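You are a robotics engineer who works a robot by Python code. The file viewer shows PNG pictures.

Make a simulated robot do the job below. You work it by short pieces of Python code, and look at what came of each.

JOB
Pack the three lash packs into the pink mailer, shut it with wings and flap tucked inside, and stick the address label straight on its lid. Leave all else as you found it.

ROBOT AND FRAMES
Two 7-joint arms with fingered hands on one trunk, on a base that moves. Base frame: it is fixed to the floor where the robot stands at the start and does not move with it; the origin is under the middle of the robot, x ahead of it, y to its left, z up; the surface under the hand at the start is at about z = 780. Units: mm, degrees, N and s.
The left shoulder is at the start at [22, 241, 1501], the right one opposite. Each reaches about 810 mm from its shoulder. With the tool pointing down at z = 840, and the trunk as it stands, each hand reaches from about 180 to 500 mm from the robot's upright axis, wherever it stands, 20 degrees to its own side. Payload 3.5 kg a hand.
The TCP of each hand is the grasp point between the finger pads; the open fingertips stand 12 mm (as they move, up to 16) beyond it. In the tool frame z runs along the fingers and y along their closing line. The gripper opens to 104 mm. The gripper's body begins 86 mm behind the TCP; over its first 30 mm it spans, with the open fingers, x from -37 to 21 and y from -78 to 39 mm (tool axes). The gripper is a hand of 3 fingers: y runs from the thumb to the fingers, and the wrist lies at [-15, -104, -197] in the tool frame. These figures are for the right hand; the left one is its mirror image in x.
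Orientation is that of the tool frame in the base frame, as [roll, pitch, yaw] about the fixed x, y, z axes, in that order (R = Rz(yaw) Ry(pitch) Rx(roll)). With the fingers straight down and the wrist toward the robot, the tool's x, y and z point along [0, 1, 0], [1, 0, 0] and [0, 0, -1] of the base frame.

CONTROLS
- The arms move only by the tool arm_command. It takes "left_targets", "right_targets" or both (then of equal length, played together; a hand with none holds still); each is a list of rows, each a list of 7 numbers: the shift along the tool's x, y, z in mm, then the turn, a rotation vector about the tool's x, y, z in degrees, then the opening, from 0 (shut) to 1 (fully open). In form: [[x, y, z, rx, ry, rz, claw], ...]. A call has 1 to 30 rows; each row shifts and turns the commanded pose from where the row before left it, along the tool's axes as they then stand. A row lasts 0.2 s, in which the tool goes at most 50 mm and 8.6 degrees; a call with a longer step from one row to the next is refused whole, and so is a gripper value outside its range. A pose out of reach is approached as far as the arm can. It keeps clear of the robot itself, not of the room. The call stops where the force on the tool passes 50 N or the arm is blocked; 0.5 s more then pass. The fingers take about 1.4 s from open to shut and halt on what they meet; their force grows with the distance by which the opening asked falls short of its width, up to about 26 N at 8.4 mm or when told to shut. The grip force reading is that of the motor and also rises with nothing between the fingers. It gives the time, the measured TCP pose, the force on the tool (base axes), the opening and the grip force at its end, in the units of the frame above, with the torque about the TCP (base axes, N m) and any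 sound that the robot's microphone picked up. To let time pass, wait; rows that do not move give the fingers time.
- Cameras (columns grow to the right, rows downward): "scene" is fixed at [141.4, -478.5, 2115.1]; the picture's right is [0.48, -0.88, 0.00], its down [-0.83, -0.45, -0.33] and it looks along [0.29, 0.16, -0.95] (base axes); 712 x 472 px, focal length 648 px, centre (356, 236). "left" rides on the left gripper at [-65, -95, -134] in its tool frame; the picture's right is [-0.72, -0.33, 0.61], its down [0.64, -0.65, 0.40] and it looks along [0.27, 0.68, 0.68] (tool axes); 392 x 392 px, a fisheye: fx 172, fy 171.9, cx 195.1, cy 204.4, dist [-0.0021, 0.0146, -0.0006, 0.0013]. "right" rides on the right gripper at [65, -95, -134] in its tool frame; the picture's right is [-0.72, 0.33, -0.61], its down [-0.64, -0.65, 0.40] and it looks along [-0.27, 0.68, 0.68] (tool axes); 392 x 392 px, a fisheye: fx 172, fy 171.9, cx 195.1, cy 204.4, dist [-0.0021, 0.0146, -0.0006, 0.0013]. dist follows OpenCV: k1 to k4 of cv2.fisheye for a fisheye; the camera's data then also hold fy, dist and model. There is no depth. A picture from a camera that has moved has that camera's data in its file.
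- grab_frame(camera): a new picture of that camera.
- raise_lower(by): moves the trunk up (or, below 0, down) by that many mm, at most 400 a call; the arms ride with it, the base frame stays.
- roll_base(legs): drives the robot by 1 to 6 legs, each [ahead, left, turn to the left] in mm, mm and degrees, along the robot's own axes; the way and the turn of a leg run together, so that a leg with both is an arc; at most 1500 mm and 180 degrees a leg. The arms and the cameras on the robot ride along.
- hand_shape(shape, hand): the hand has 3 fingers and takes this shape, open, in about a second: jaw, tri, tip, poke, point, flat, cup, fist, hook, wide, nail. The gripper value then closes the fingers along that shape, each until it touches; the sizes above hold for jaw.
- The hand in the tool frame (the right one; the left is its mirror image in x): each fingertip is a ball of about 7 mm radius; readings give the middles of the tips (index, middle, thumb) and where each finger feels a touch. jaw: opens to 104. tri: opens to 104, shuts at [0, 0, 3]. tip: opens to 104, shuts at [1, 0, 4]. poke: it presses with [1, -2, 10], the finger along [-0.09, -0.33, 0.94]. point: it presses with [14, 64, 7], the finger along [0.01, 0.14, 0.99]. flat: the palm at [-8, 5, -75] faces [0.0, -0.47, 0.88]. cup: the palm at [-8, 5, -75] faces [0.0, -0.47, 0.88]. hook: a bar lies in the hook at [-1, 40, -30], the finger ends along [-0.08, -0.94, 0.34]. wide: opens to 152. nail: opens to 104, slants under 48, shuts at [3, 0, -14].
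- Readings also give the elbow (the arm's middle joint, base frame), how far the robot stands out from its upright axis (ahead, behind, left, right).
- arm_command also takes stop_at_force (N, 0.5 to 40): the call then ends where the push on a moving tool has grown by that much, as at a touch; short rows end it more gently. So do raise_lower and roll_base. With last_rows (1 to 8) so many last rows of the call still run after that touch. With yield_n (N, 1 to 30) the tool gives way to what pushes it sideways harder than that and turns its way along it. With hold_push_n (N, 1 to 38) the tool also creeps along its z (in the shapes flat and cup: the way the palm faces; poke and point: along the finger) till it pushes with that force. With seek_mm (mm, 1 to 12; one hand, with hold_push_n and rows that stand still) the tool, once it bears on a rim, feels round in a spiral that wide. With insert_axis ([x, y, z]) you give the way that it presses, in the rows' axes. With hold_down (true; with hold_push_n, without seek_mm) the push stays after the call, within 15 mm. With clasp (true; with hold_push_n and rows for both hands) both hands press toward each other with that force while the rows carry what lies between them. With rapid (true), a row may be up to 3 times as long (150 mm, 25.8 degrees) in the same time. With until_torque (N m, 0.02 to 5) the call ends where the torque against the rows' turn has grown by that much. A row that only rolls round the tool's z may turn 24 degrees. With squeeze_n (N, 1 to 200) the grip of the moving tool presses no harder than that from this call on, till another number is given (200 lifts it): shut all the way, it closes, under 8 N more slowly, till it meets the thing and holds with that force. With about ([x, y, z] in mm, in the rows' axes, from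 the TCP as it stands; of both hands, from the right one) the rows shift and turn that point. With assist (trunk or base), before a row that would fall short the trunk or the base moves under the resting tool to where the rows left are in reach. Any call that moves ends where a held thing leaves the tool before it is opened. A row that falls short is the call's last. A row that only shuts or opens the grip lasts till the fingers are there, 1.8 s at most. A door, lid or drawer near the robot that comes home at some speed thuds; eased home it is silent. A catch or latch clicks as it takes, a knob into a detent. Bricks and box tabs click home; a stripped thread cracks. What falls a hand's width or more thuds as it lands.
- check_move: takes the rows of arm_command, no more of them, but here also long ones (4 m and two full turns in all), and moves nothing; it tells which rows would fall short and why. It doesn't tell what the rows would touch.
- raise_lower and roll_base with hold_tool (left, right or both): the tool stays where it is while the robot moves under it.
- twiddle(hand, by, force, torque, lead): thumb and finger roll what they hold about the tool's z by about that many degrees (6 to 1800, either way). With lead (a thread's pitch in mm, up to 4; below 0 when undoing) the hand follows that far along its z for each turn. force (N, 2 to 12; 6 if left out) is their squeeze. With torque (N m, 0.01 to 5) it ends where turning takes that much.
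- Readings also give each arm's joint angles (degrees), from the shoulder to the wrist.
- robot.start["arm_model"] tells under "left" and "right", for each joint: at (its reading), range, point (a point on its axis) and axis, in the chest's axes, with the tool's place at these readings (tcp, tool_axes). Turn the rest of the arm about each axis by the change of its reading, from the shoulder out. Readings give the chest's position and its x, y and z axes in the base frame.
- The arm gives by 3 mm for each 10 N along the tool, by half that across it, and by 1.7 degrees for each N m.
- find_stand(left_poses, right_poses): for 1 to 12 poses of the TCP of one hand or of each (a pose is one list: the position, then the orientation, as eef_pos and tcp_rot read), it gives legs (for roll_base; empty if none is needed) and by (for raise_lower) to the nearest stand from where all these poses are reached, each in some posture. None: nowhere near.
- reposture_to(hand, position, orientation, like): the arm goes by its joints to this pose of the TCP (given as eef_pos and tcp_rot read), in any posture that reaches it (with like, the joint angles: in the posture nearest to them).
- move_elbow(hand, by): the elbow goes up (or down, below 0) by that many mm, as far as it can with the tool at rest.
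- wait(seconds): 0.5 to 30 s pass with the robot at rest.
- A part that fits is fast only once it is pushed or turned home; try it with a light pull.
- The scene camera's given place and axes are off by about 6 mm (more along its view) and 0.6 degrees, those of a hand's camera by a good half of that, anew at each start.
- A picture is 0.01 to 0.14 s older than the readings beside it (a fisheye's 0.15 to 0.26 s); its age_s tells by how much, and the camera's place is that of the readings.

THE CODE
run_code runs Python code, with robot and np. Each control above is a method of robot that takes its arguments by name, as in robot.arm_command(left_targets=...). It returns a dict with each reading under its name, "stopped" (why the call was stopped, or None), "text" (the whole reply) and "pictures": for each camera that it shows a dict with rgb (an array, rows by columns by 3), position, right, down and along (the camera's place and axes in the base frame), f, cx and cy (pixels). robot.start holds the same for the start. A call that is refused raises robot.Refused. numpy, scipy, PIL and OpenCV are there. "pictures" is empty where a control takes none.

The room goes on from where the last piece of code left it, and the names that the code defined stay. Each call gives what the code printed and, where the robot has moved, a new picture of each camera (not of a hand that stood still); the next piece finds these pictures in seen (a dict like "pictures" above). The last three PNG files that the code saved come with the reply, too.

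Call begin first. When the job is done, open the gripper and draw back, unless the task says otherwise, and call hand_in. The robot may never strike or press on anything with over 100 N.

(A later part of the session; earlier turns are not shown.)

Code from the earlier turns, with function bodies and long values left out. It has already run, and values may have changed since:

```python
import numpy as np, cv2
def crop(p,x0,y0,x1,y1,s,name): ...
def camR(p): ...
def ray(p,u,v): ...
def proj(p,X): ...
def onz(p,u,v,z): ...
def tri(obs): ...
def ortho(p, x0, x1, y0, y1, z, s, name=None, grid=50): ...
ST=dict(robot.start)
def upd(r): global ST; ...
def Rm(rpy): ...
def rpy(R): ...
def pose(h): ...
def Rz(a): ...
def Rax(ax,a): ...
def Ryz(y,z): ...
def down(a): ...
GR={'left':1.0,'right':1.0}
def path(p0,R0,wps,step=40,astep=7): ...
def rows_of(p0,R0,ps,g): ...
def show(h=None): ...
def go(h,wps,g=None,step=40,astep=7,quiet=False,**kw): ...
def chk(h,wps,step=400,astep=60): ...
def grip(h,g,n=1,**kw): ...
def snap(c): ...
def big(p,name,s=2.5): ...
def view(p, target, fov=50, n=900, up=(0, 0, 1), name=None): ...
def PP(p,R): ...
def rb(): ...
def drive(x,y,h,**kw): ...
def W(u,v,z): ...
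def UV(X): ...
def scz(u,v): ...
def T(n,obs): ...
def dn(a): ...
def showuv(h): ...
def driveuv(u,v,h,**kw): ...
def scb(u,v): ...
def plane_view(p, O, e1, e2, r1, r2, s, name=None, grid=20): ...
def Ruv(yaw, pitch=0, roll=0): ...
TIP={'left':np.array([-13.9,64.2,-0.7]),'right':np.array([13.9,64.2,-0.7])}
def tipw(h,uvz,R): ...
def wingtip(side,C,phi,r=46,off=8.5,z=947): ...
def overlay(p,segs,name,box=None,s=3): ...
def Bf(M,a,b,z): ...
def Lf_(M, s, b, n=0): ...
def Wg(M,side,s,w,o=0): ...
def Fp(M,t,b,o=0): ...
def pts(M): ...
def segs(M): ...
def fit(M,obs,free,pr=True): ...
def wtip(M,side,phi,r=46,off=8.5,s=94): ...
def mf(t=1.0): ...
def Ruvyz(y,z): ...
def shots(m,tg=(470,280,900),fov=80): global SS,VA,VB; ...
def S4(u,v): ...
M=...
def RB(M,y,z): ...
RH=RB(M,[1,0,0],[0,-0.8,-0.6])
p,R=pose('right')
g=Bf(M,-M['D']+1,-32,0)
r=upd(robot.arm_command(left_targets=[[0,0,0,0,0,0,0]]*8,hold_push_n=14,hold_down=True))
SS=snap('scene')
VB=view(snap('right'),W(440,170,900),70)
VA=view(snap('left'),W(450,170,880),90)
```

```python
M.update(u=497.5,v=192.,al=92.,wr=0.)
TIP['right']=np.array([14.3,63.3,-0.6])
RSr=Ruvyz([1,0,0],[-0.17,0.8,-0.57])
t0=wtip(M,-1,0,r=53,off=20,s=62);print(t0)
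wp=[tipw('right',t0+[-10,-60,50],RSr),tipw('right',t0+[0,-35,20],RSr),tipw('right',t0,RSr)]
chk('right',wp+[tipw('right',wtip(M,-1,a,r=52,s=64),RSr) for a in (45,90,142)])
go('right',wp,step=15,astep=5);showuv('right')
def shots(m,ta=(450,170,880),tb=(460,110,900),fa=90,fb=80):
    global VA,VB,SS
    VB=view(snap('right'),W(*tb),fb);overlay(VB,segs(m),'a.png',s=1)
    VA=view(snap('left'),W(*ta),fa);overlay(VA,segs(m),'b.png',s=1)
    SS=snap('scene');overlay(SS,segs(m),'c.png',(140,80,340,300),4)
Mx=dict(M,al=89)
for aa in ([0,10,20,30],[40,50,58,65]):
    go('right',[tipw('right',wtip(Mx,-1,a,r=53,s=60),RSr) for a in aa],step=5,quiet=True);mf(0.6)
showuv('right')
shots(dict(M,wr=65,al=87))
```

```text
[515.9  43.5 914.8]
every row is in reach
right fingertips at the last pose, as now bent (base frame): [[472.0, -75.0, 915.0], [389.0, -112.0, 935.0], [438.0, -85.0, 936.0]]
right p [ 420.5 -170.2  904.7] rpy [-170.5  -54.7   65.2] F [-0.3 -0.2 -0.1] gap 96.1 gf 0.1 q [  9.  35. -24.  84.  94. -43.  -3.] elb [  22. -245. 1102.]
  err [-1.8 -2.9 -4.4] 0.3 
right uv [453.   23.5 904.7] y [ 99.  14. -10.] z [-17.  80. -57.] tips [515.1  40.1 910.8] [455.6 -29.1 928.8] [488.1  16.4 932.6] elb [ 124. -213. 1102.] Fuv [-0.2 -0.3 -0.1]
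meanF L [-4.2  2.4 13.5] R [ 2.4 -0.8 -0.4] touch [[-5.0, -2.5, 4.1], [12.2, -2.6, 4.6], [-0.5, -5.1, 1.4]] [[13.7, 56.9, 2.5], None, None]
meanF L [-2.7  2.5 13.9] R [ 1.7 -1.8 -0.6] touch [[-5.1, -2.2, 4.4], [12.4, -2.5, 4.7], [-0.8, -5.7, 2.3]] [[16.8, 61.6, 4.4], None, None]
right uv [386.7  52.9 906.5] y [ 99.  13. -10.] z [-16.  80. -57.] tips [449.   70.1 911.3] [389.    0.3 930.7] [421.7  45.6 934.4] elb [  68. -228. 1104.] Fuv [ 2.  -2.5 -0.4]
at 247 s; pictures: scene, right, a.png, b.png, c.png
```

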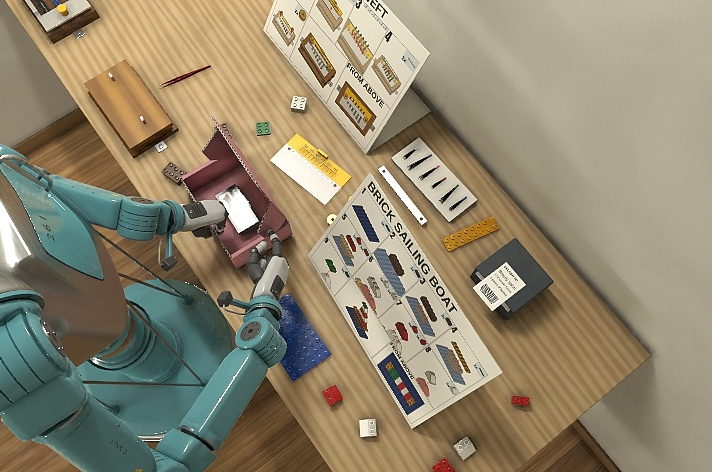

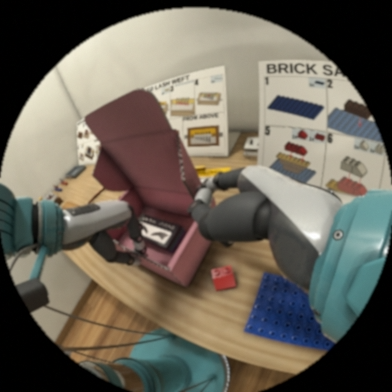

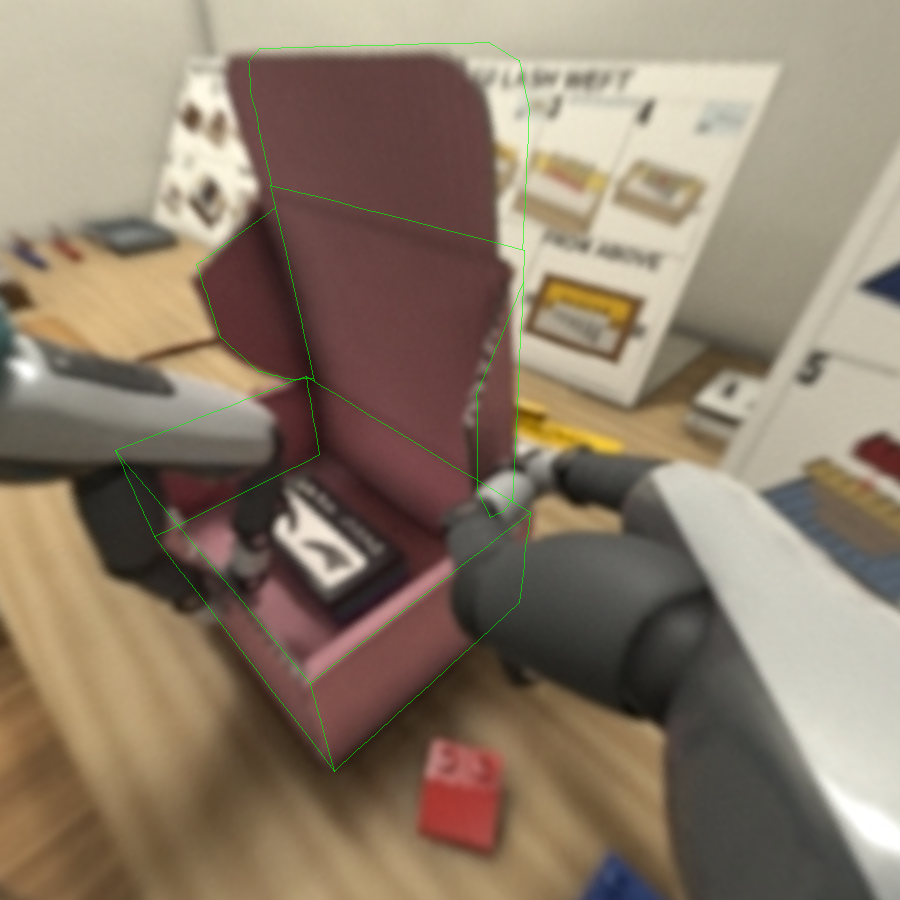

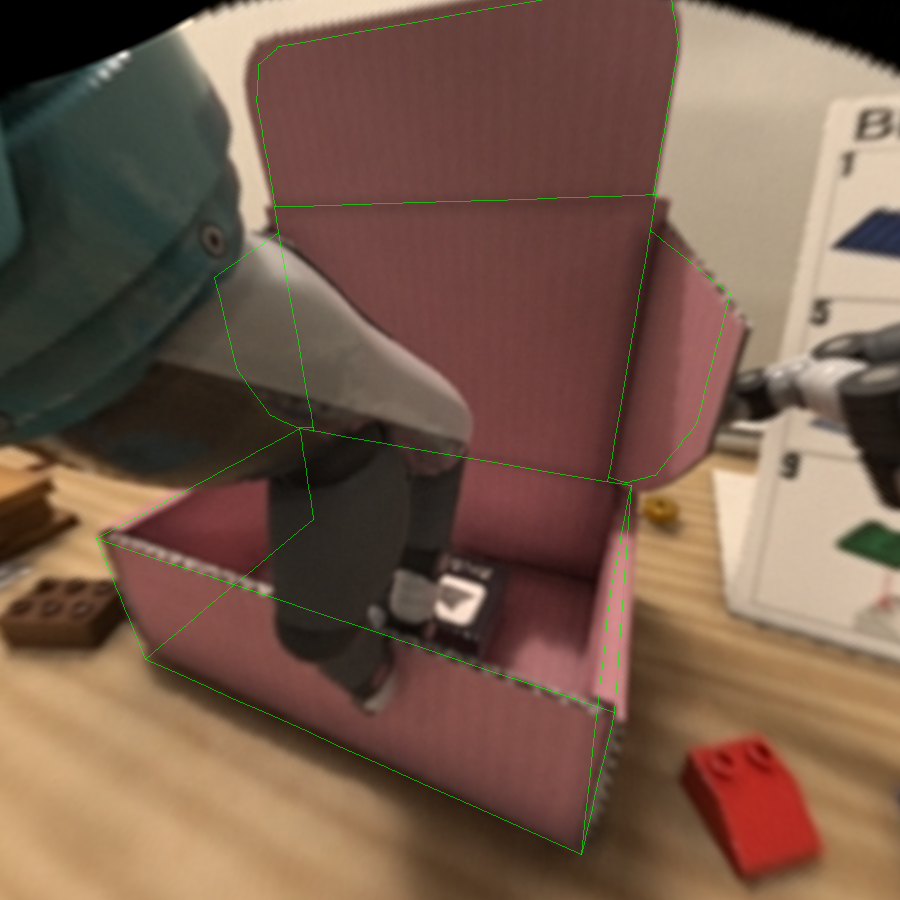

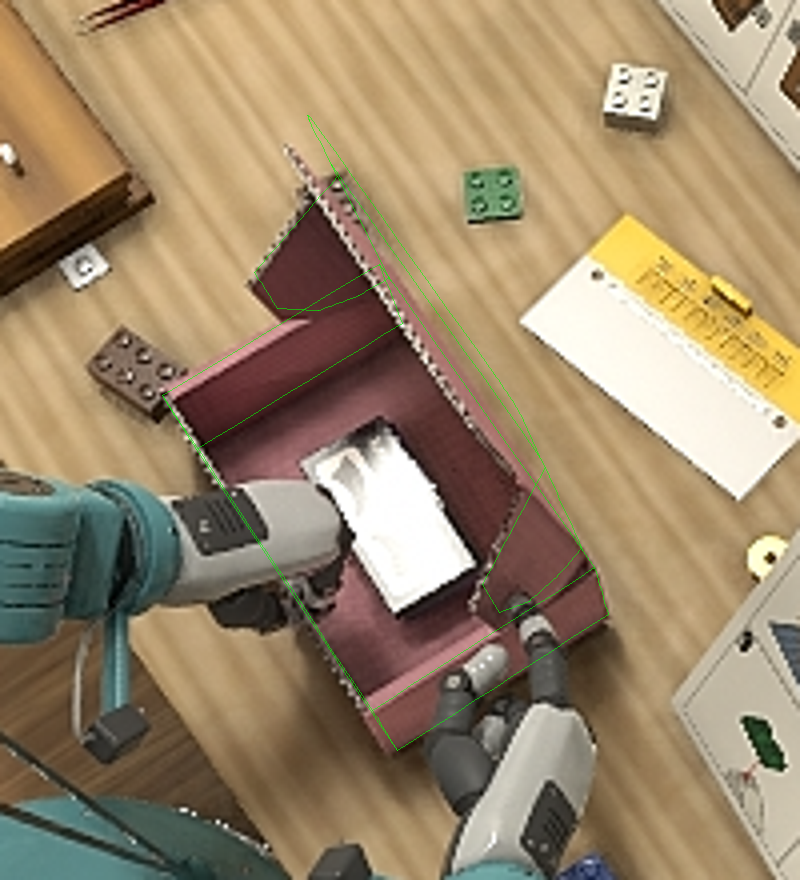

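```python
Mx=dict(M,al=88,v=191)
go('right',[tipw('right',wtip(Mx,-1,a,r=52,s=62),RSr) for a in (75,85,95,105)],step=5,quiet=True);mf(0.6)
Mx=dict(M,al=92,v=192)
go('right',[tipw('right',wtip(Mx,-1,a,r=50,s=64),RSr) for a in (115,125,133,140)],step=5,quiet=True);mf(1.0)
overlay(view(snap('left'),W(450,170,880),90),segs(dict(M,wr=140)),'d.png',s=1)
go('right',[tipw('right',wtip(Mx,-1,a,r=50,s=64),RSr) for a in (130,115,100,85,70)],step=6,quiet=True);mf(1.0)
VA=view(snap('left'),W(450,170,880),90);overlay(VA,segs(dict(M,wr=100)),'b.png',s=1)
VB=view(snap('right'),W(460,110,900),80)
SS=snap('scene');overlay(SS,segs(dict(M,wr=100)),'c.png',(140,80,340,300),4)
```

```text
meanF L [-3.8  3.1 12.7] R [-0.4 -1.4  0.6] touch [[-6.8, -1.6, 4.0], [12.0, -2.5, 3.9], [0.2, -4.9, 1.9]] [[19.3, 66.7, 4.5], None, None]
meanF L [-3.1  3.7 13.4] R [-1.2 -0.8 -0.2] touch [[-7.3, -1.9, 3.8], [11.9, -2.7, 3.7], [-0.3, -5.0, 2.5]] [[15.6, 68.6, 2.2], None, None]
meanF L [-2.3  3.1 13.5] R [-0.1 -0.1  0.2] touch [[-5.1, -1.9, 3.5], [10.7, -1.5, 4.5], [0.1, -4.9, 1.2]] None
at 257 s; pictures: scene, right, d.png, b.png, c.png
```

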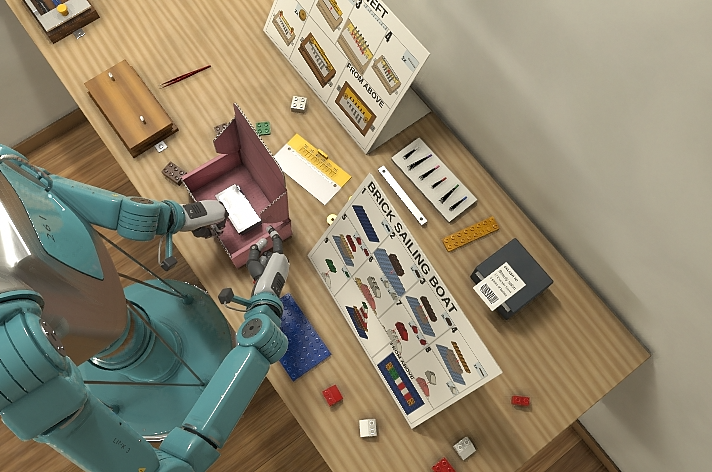

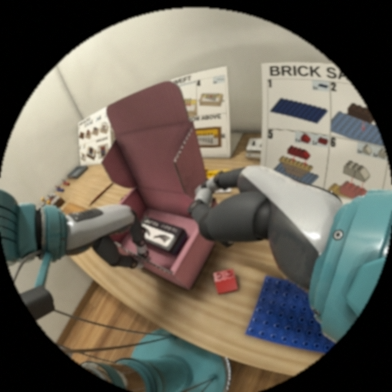

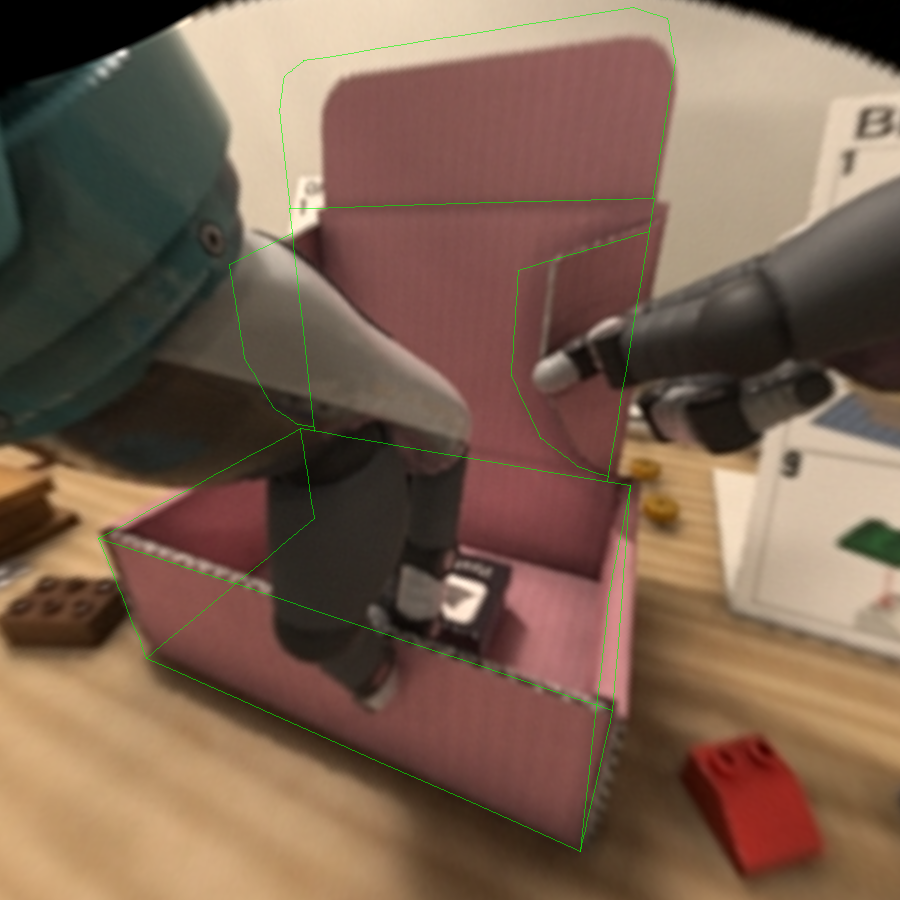

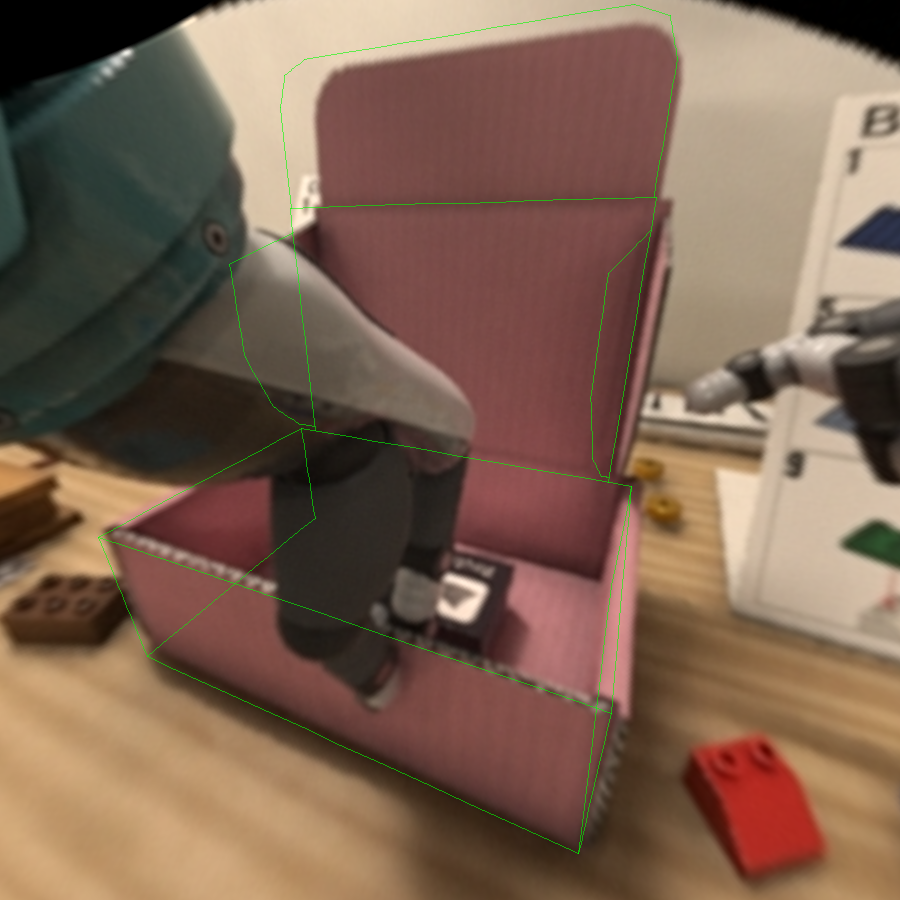

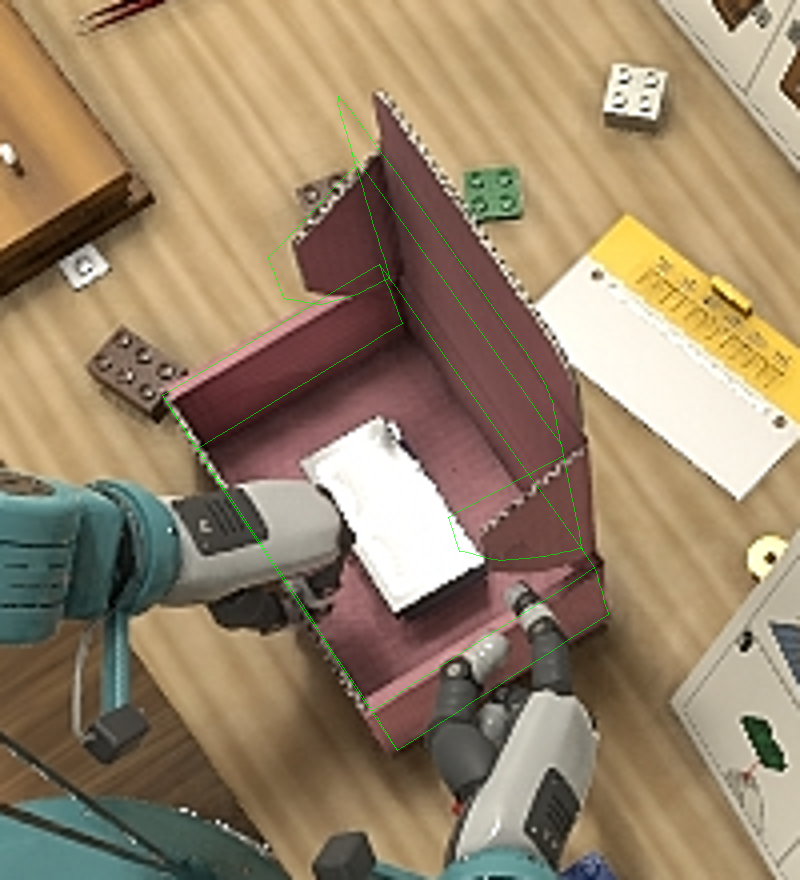

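```python
M=fit(dict(M,wr=88,al=97),[(VA,dict(FL=(103,530),FR=(628,712),TR=(672,199),TL=(315,205),RW=(668,262))),
 (SS,dict(FL=S4(163,395),LW=S4(291,241),LW0=S4(306,288),RW=S4(481,530),TR=S4(587,447),TL=S4(379,146),BR=S4(598,567)))],['u','v','yaw','al','wl','wr'])
Mx=dict(M,al=M['al']+4)
go('right',[tipw('right',wtip(Mx,-1,a,r=48,s=64),RSr) for a in (75,90,105,115,125,133,140)],step=5,quiet=True);mf(1.0)
overlay(view(snap('left'),W(450,170,880),90),segs(dict(Mx,wr=140)),'d.png',s=1)
go('right',[tipw('right',wtip(Mx,-1,a,r=48,s=64),RSr) for a in (130,115,100,85,70)],step=6,quiet=True);mf(1.0)
VA=view(snap('left'),W(450,170,880),90);overlay(VA,segs(dict(M,wr=100)),'b.png',s=1)
VB=view(snap('right'),W(460,110,900),80)
SS=snap('scene');overlay(SS,segs(dict(M,wr=100)),'c.png',(140,80,340,300),4)
```

```text
{'u': 499.3, 'v': 187.3, 'yaw': -2.3, 'al': 96.8, 'wl': 99.9, 'wr': 87.2} err [3.1 2.2 1.7 3.1 1.3 3.5 2.1 3.4 0.8 3.3 1.6 3.6]
meanF L [-1.8  2.2 13.2] R [-1.  -1.6  0.8] touch [[-4.9, -2.4, 4.0], [11.2, -2.0, 4.6], [0.2, -5.3, 1.4]] [[18.4, 67.9, 5.3], None, None]
meanF L [-0.4  3.7 13.1] R [ 0.1  0.  -0.1] touch [[-9.3, -2.6, 3.5], [11.5, -3.5, 3.1], [-0.8, -6.8, 2.8]] None
at 267 s; pictures: scene, right, d.png, b.png, c.png
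```

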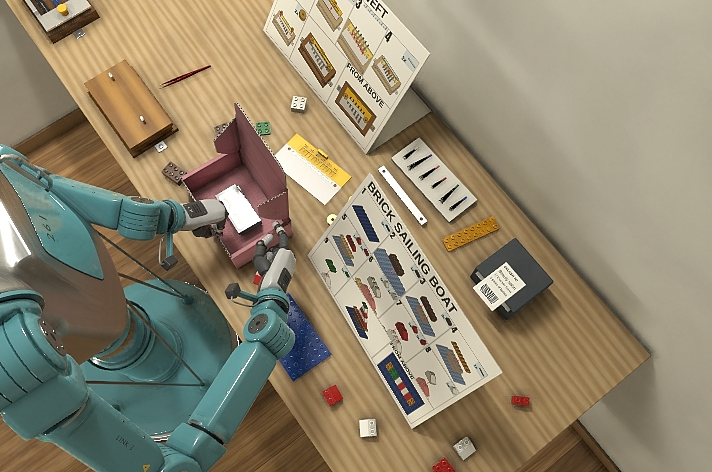

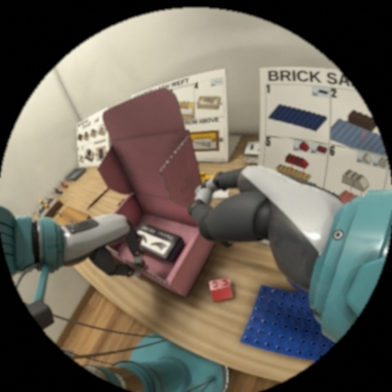

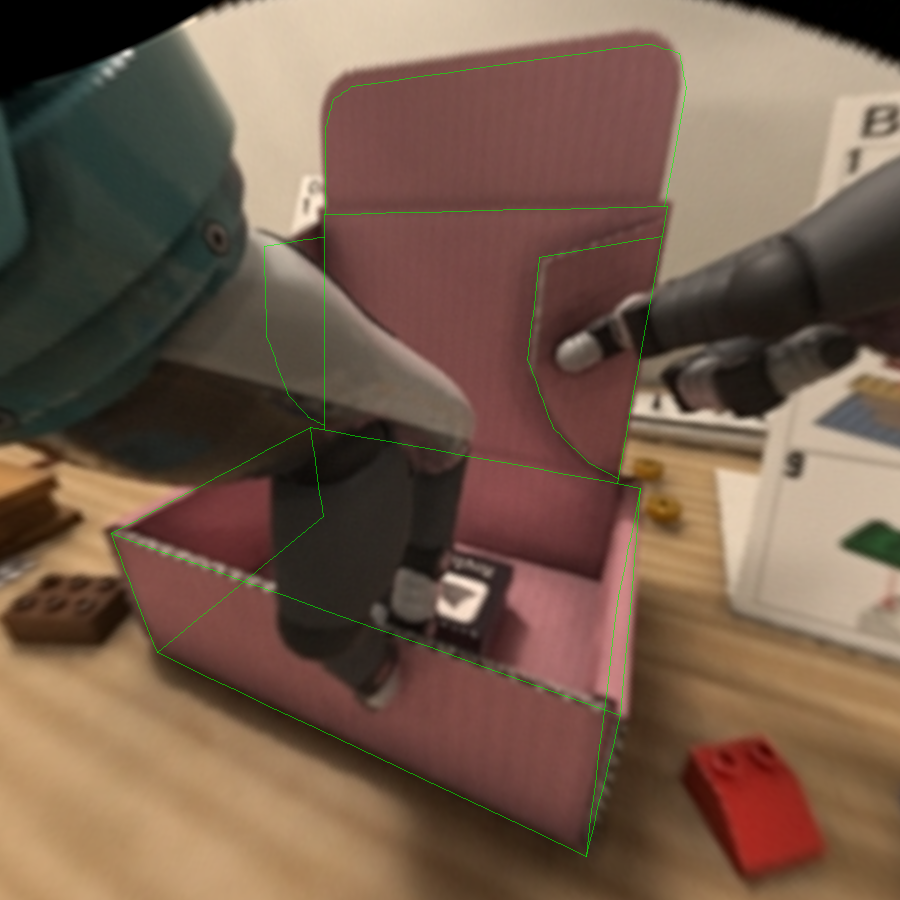

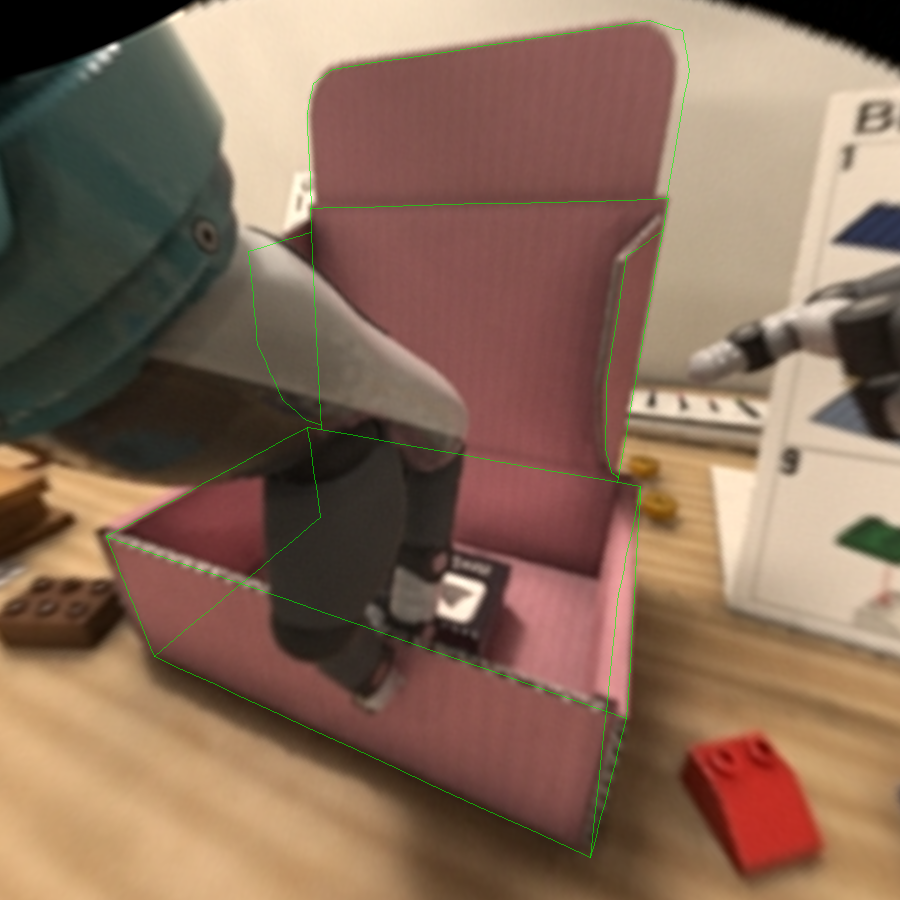

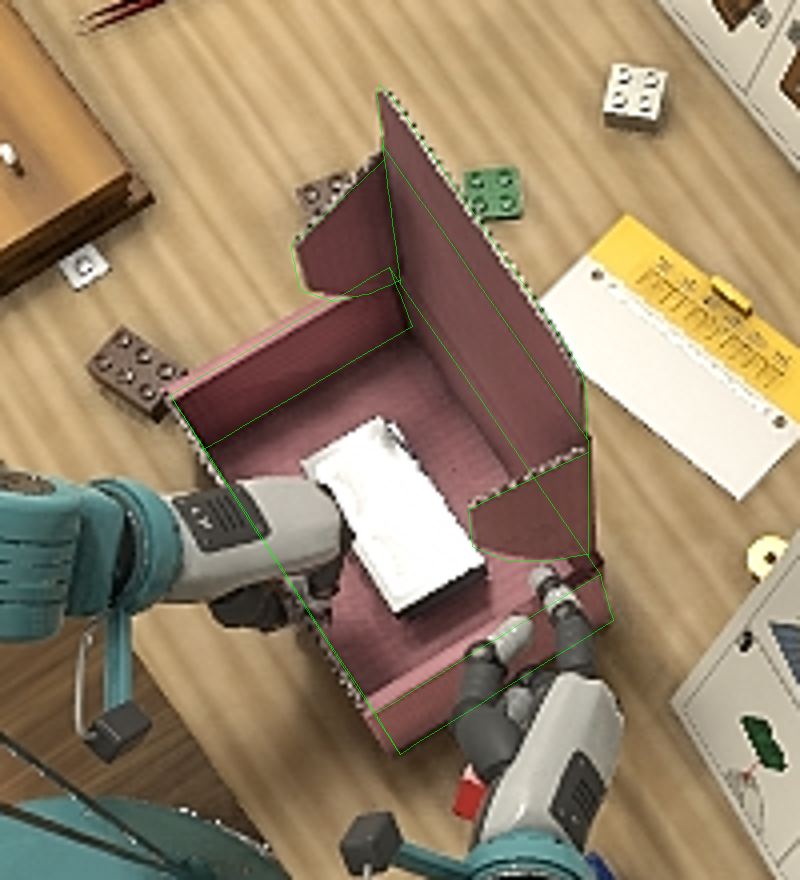

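```python
M.update(wr=100.,u=498.5,v=189.,yaw=-1.8)
p,R=pose('right')
go('right',[(p+W(-20,-60,30),None),(W(400,-40,990),dn(25))],step=20,quiet=True)
r=upd(robot.hand_shape(shape='jaw',hand='right'));GR['right']=0.3
r=upd(robot.arm_command(left_targets=[[0,0,-3,0,0,0,0]]*1));showuv('left')
grip('left',0.3)
p,R=pose('left')
go('left',[(p+[0,0,70],None)],step=15,quiet=True)
go('left',[(W(370,330,930),dn(-40)),(W(430,400,930),dn(-90))],step=25,quiet=True)
r=upd(robot.hand_shape(shape='point',hand='left'));GR['left']=1.0
RP=Ruv(-90+M['yaw'],0)
go('left',[tipw('left',Bf(M,-78,104,73.5+7+20),RP)],step=15);showuv('left');print(ST['left_fingertips'])
go('right',[(W(380,60,950),dn(20))],quiet=True)
shots(M,ta=(430,280,860),fa=70,tb=(440,200,900),fb=80)
```

```text
left uv [365.2 162.6 836.6] y [100.  -3.   0.] z [   0.   -1. -100.] tips [369.2 156.4 833.3] [368.6 172.3 832.4] [355.7 162.7 834.8] elb [  93.  410. 1048.] Fuv [-2.7  1.2  9.7]
left p [400.5  -6.1 837.3] rpy [179.8   0.6  63.4] F [-0.3 -0.6  1. ] gap 31.2 gf 0.1 q [  3.  -0. -54.  93. -29. -71.  57.] elb [ 257.  331. 1046.]
left p [552.5 140.4 880.2] rpy [179.9  -0.3 -27. ] F [ 0.  -1.2  0.5] gap 95.8 gf 0.1 q [ 35.  38. -53.  83.  83. -63. -70.] elb [ 456.  448. 1145.]
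  err [2.2 0.7 0.4] 0.4 
left uv [441.4 360.7 880.2] y [  -3. -100.    0.] z [   1.   -0. -100.] tips [424.5 298.1 880.6] [451.3 368.  938. ] [421.7 331.7 907.1] elb [ 224.  599. 1145.] Fuv [ 0.5 -1.1  0.5]
[[-14.7, 63.2, -0.4], [9.9, -7.5, -57.8], [-18.5, 29.8, -26.9]]
at 283 s; pictures: scene, right, left, a.png, b.png, c.png
```

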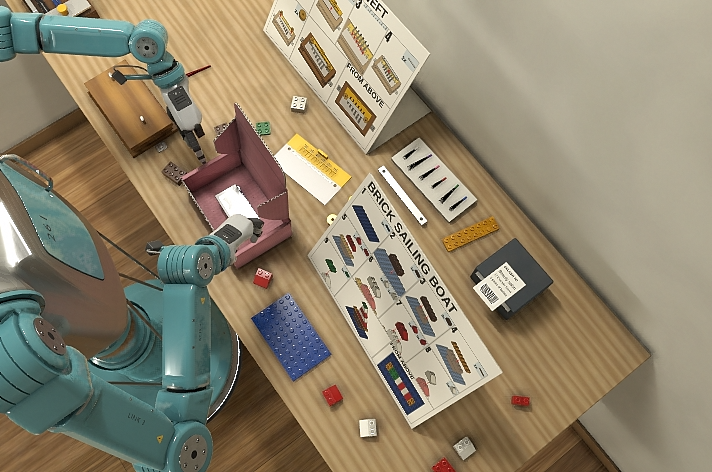

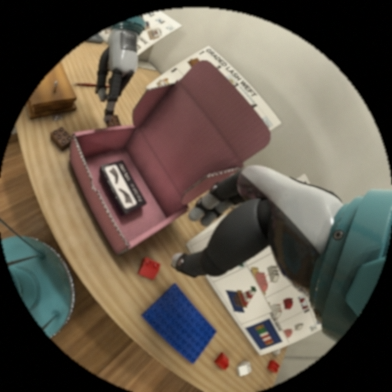

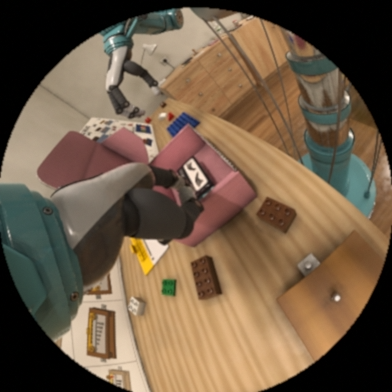

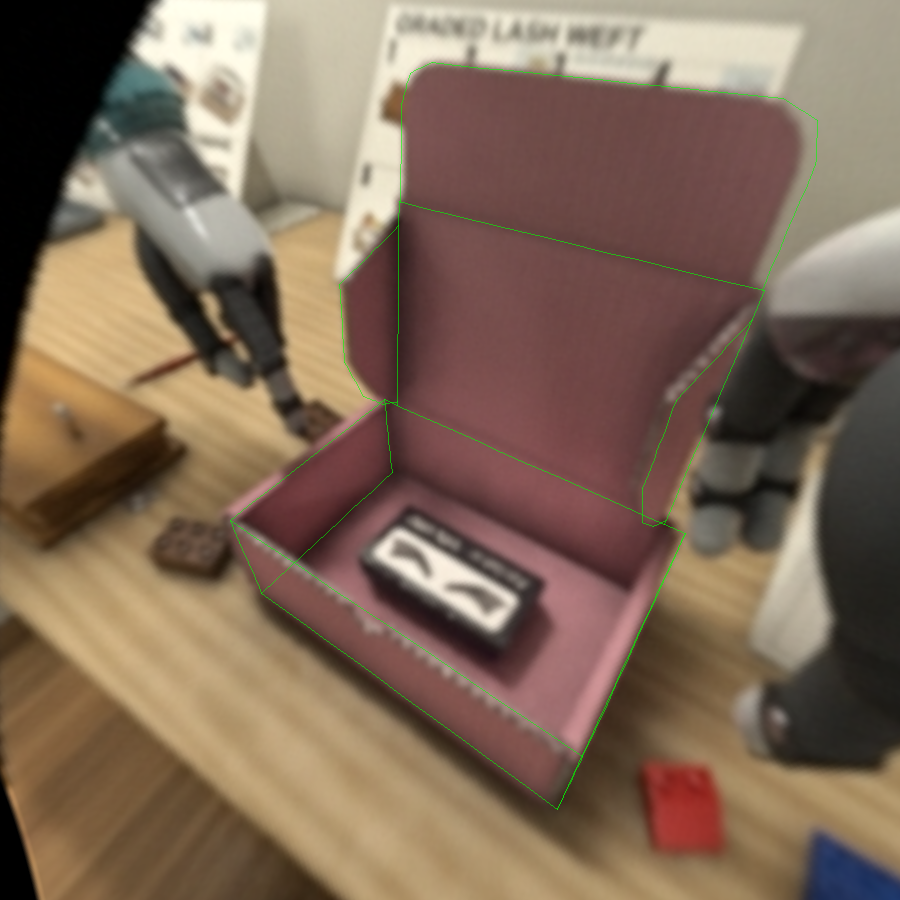

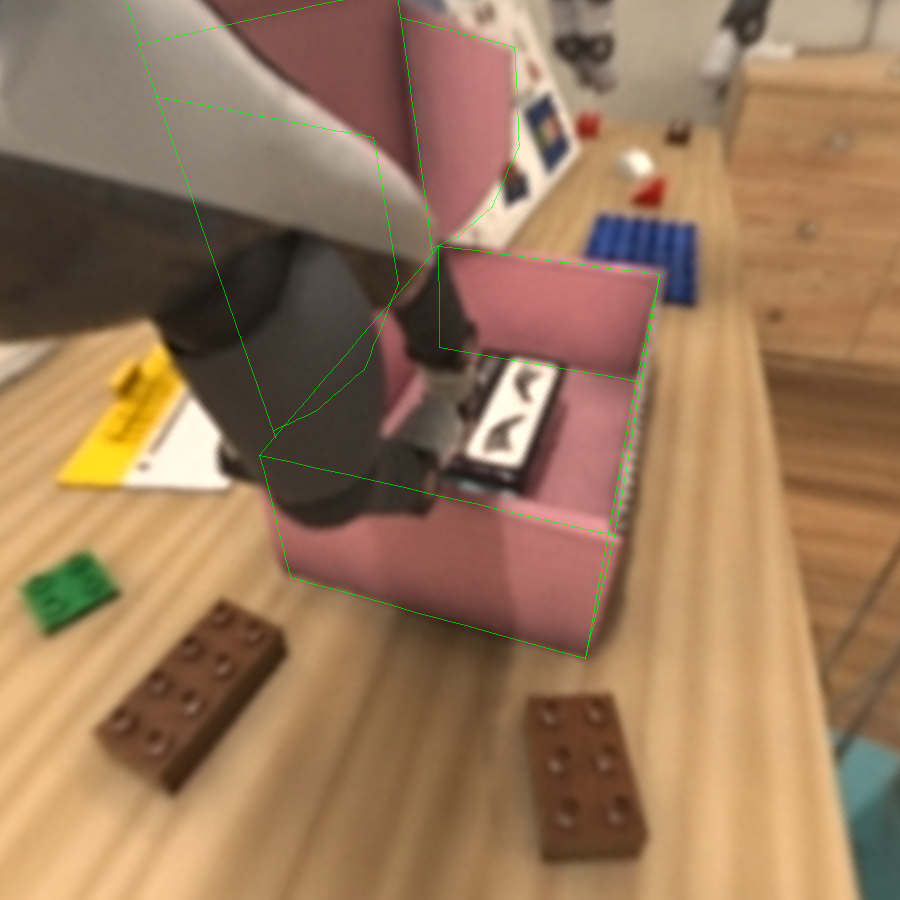

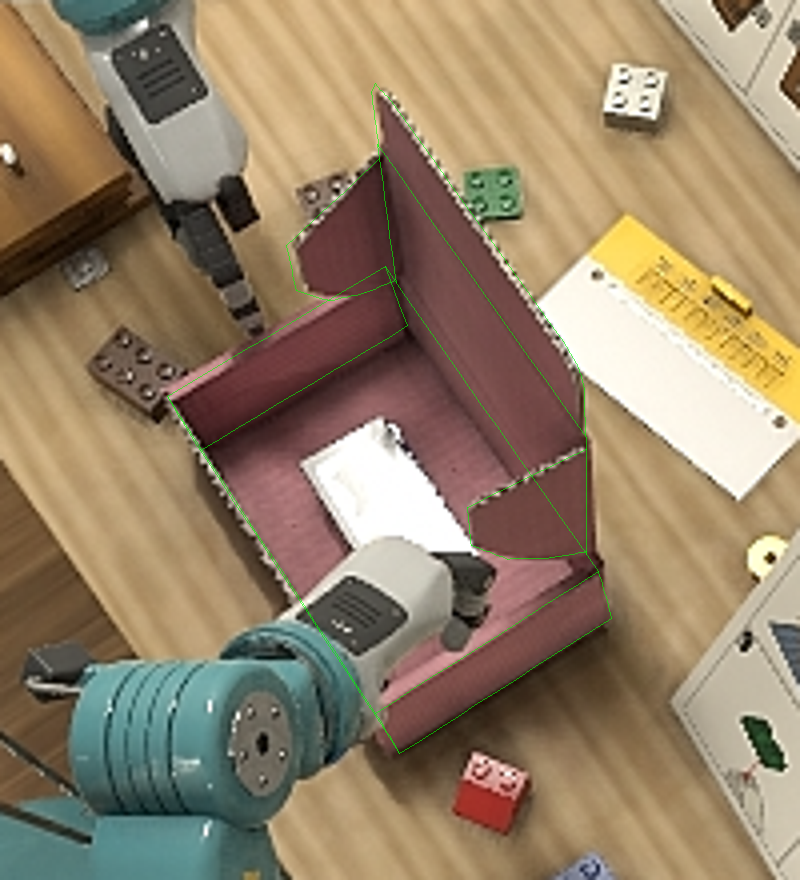

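```python
TIP['left']=np.array(ST['left_fingertips'][0])
def BC(M,uvz): return Rz(-M['yaw'])@(np.array(uvz)-[M['u'],M['v'],780])
def tipsB(h):
    p,R=pose(h);print(h,'tips(box)',*[BC(M,UV(p+R@np.array(t))) for t in ST[h+'_fingertips']],'touch',*[None if t is None else BC(M,UV(p+R@np.array(t))) for t in (ST.get(h+'_touch') or [])])
def upd(r):
    for k in ('left_touch','right_touch'):
        if 'left_eef_pos' in r: ST[k]=None
    for k,v in r.items():
        if k!='pictures': ST[k]=v
    if 'sound' in r.get('text','') or 'click' in r.get('text','') or 'thud' in r.get('text',''): print('SOUND:',[l for l in r['text'].split('\n') if 'sound' in l or 'click' in l or 'thud' in l])
    return r
go('left',[tipw('left',Bf(M,-78,103,73.5+7+8),RP)],step=8,quiet=True);tipsB('left')
go('left',[tipw('left',Bf(M,-78,103,73.5+7-8),RP)],step=2,stop_at_force=2.5);tipsB('left')
VB=view(snap('right'),W(*Bf(M,-78,103,80)),30,name='a.png');crop(snap('scene'),170,130,250,200,10,'c.png')
```

```text
left tips(box) [-76.5 102.   88. ] [-51.6 172.5 145.5] [-80.1 135.3 114.6] touch
STOPPED stopped in row 7 (left hand): the force on the tool changed by as much as was asked; the commanded pose now lies on the row's line, as far along as the tool got
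left p [547.9 137.4 857.9] rpy [-180.     0.1  -26.8] F [ 0.6 -0.8  0.9] gap 0.0 gf 0.0 q [ 34.  35. -53.  79.  83. -62. -72.] elb [ 449.  436. 1134.]
  err [-2.2 -0.1  5.8] 0.1 
left tips(box) [-79.9 101.9  78.3] [-55.2 172.6 135.7] [-83.7 135.3 104.8] touch [-79.1 106.   74.1] None None
at 285 s; pictures: scene, right, left, a.png, c.png
```

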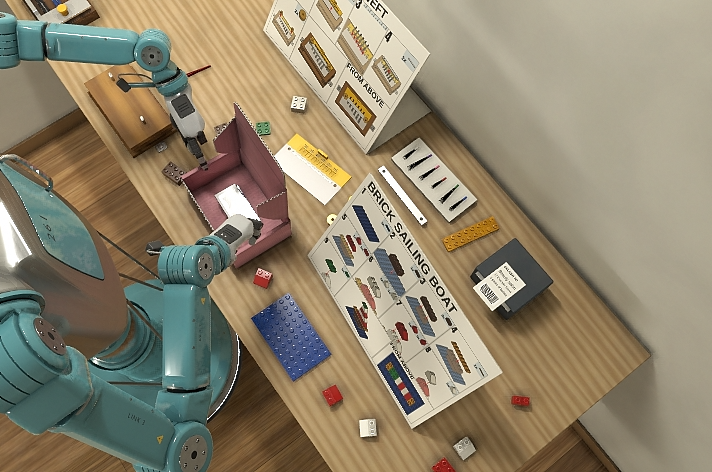

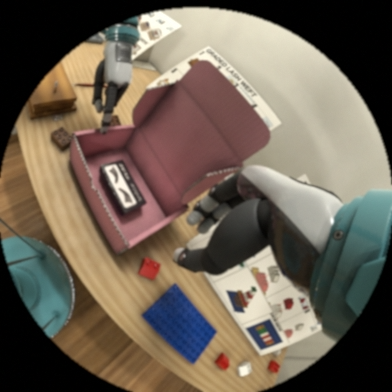

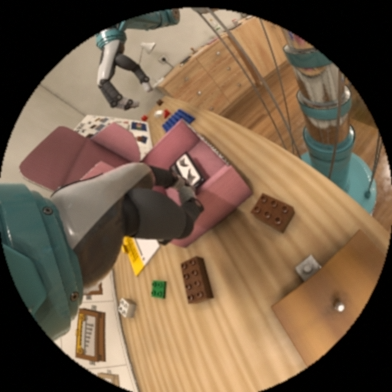

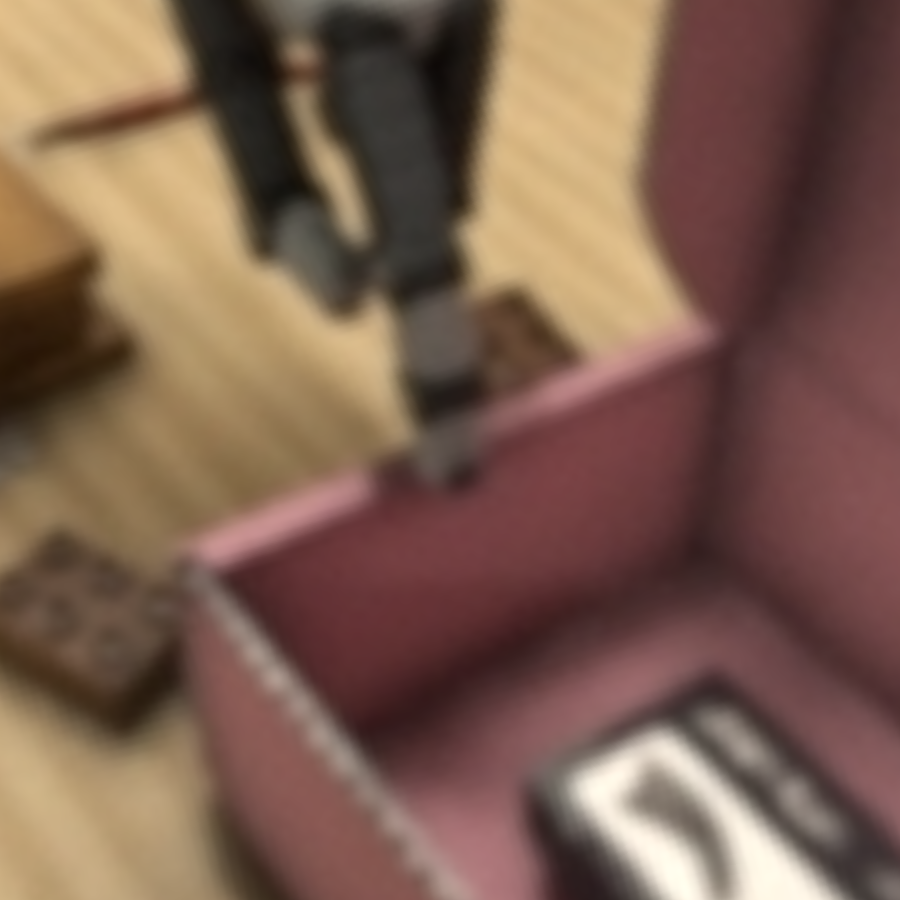

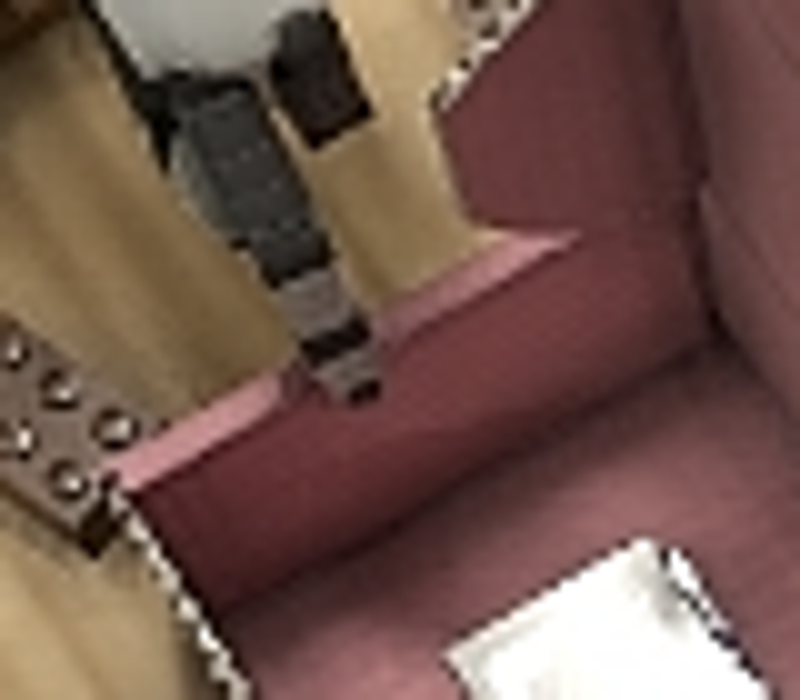

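```python
def ballsegs(h):
    p,R=pose(h);S=[]
    for t in ST[h+'_fingertips']:
        c=UV(p+R@np.array(t))
        for e in np.eye(3): S.append((c-7*e,c+7*e))
    return S
overlay(VB,segs(M)+ballsegs('left'),'b.png',s=1)
p,R=pose('left')
go('left',[(p+[0,0,6],None),(p+W(0,5,6),None)],step=6,quiet=True);tipsB('left')
go('left',[(p+W(0,5,-5),None)],step=2,stop_at_force=2.5,quiet=True);tipsB('left')
VB=view(snap('right'),W(*Bf(M,-78,103,80)),30);overlay(VB,segs(M)+ballsegs('left'),'a.png',s=1);overlay(snap('scene'),ballsegs('left'),'c.png',(170,130,250,200),10)
```

```text
left tips(box) [-77.5 108.   83.9] [-53.9 177.9 141.9] [-82.4 140.6 111. ] touch
STOPPED stopped in row 5 (left hand): the force on the tool changed by as much as was asked; the commanded pose now lies on the row's line, as far along as the tool got
left tips(box) [-79.4 107.9  80.1] [-54.9 177.6 137.2] [-83.5 140.4 106.4] touch [-78.9 107.8  73.9] None None
at 288 s; pictures: scene, left, b.png, a.png, c.png
```

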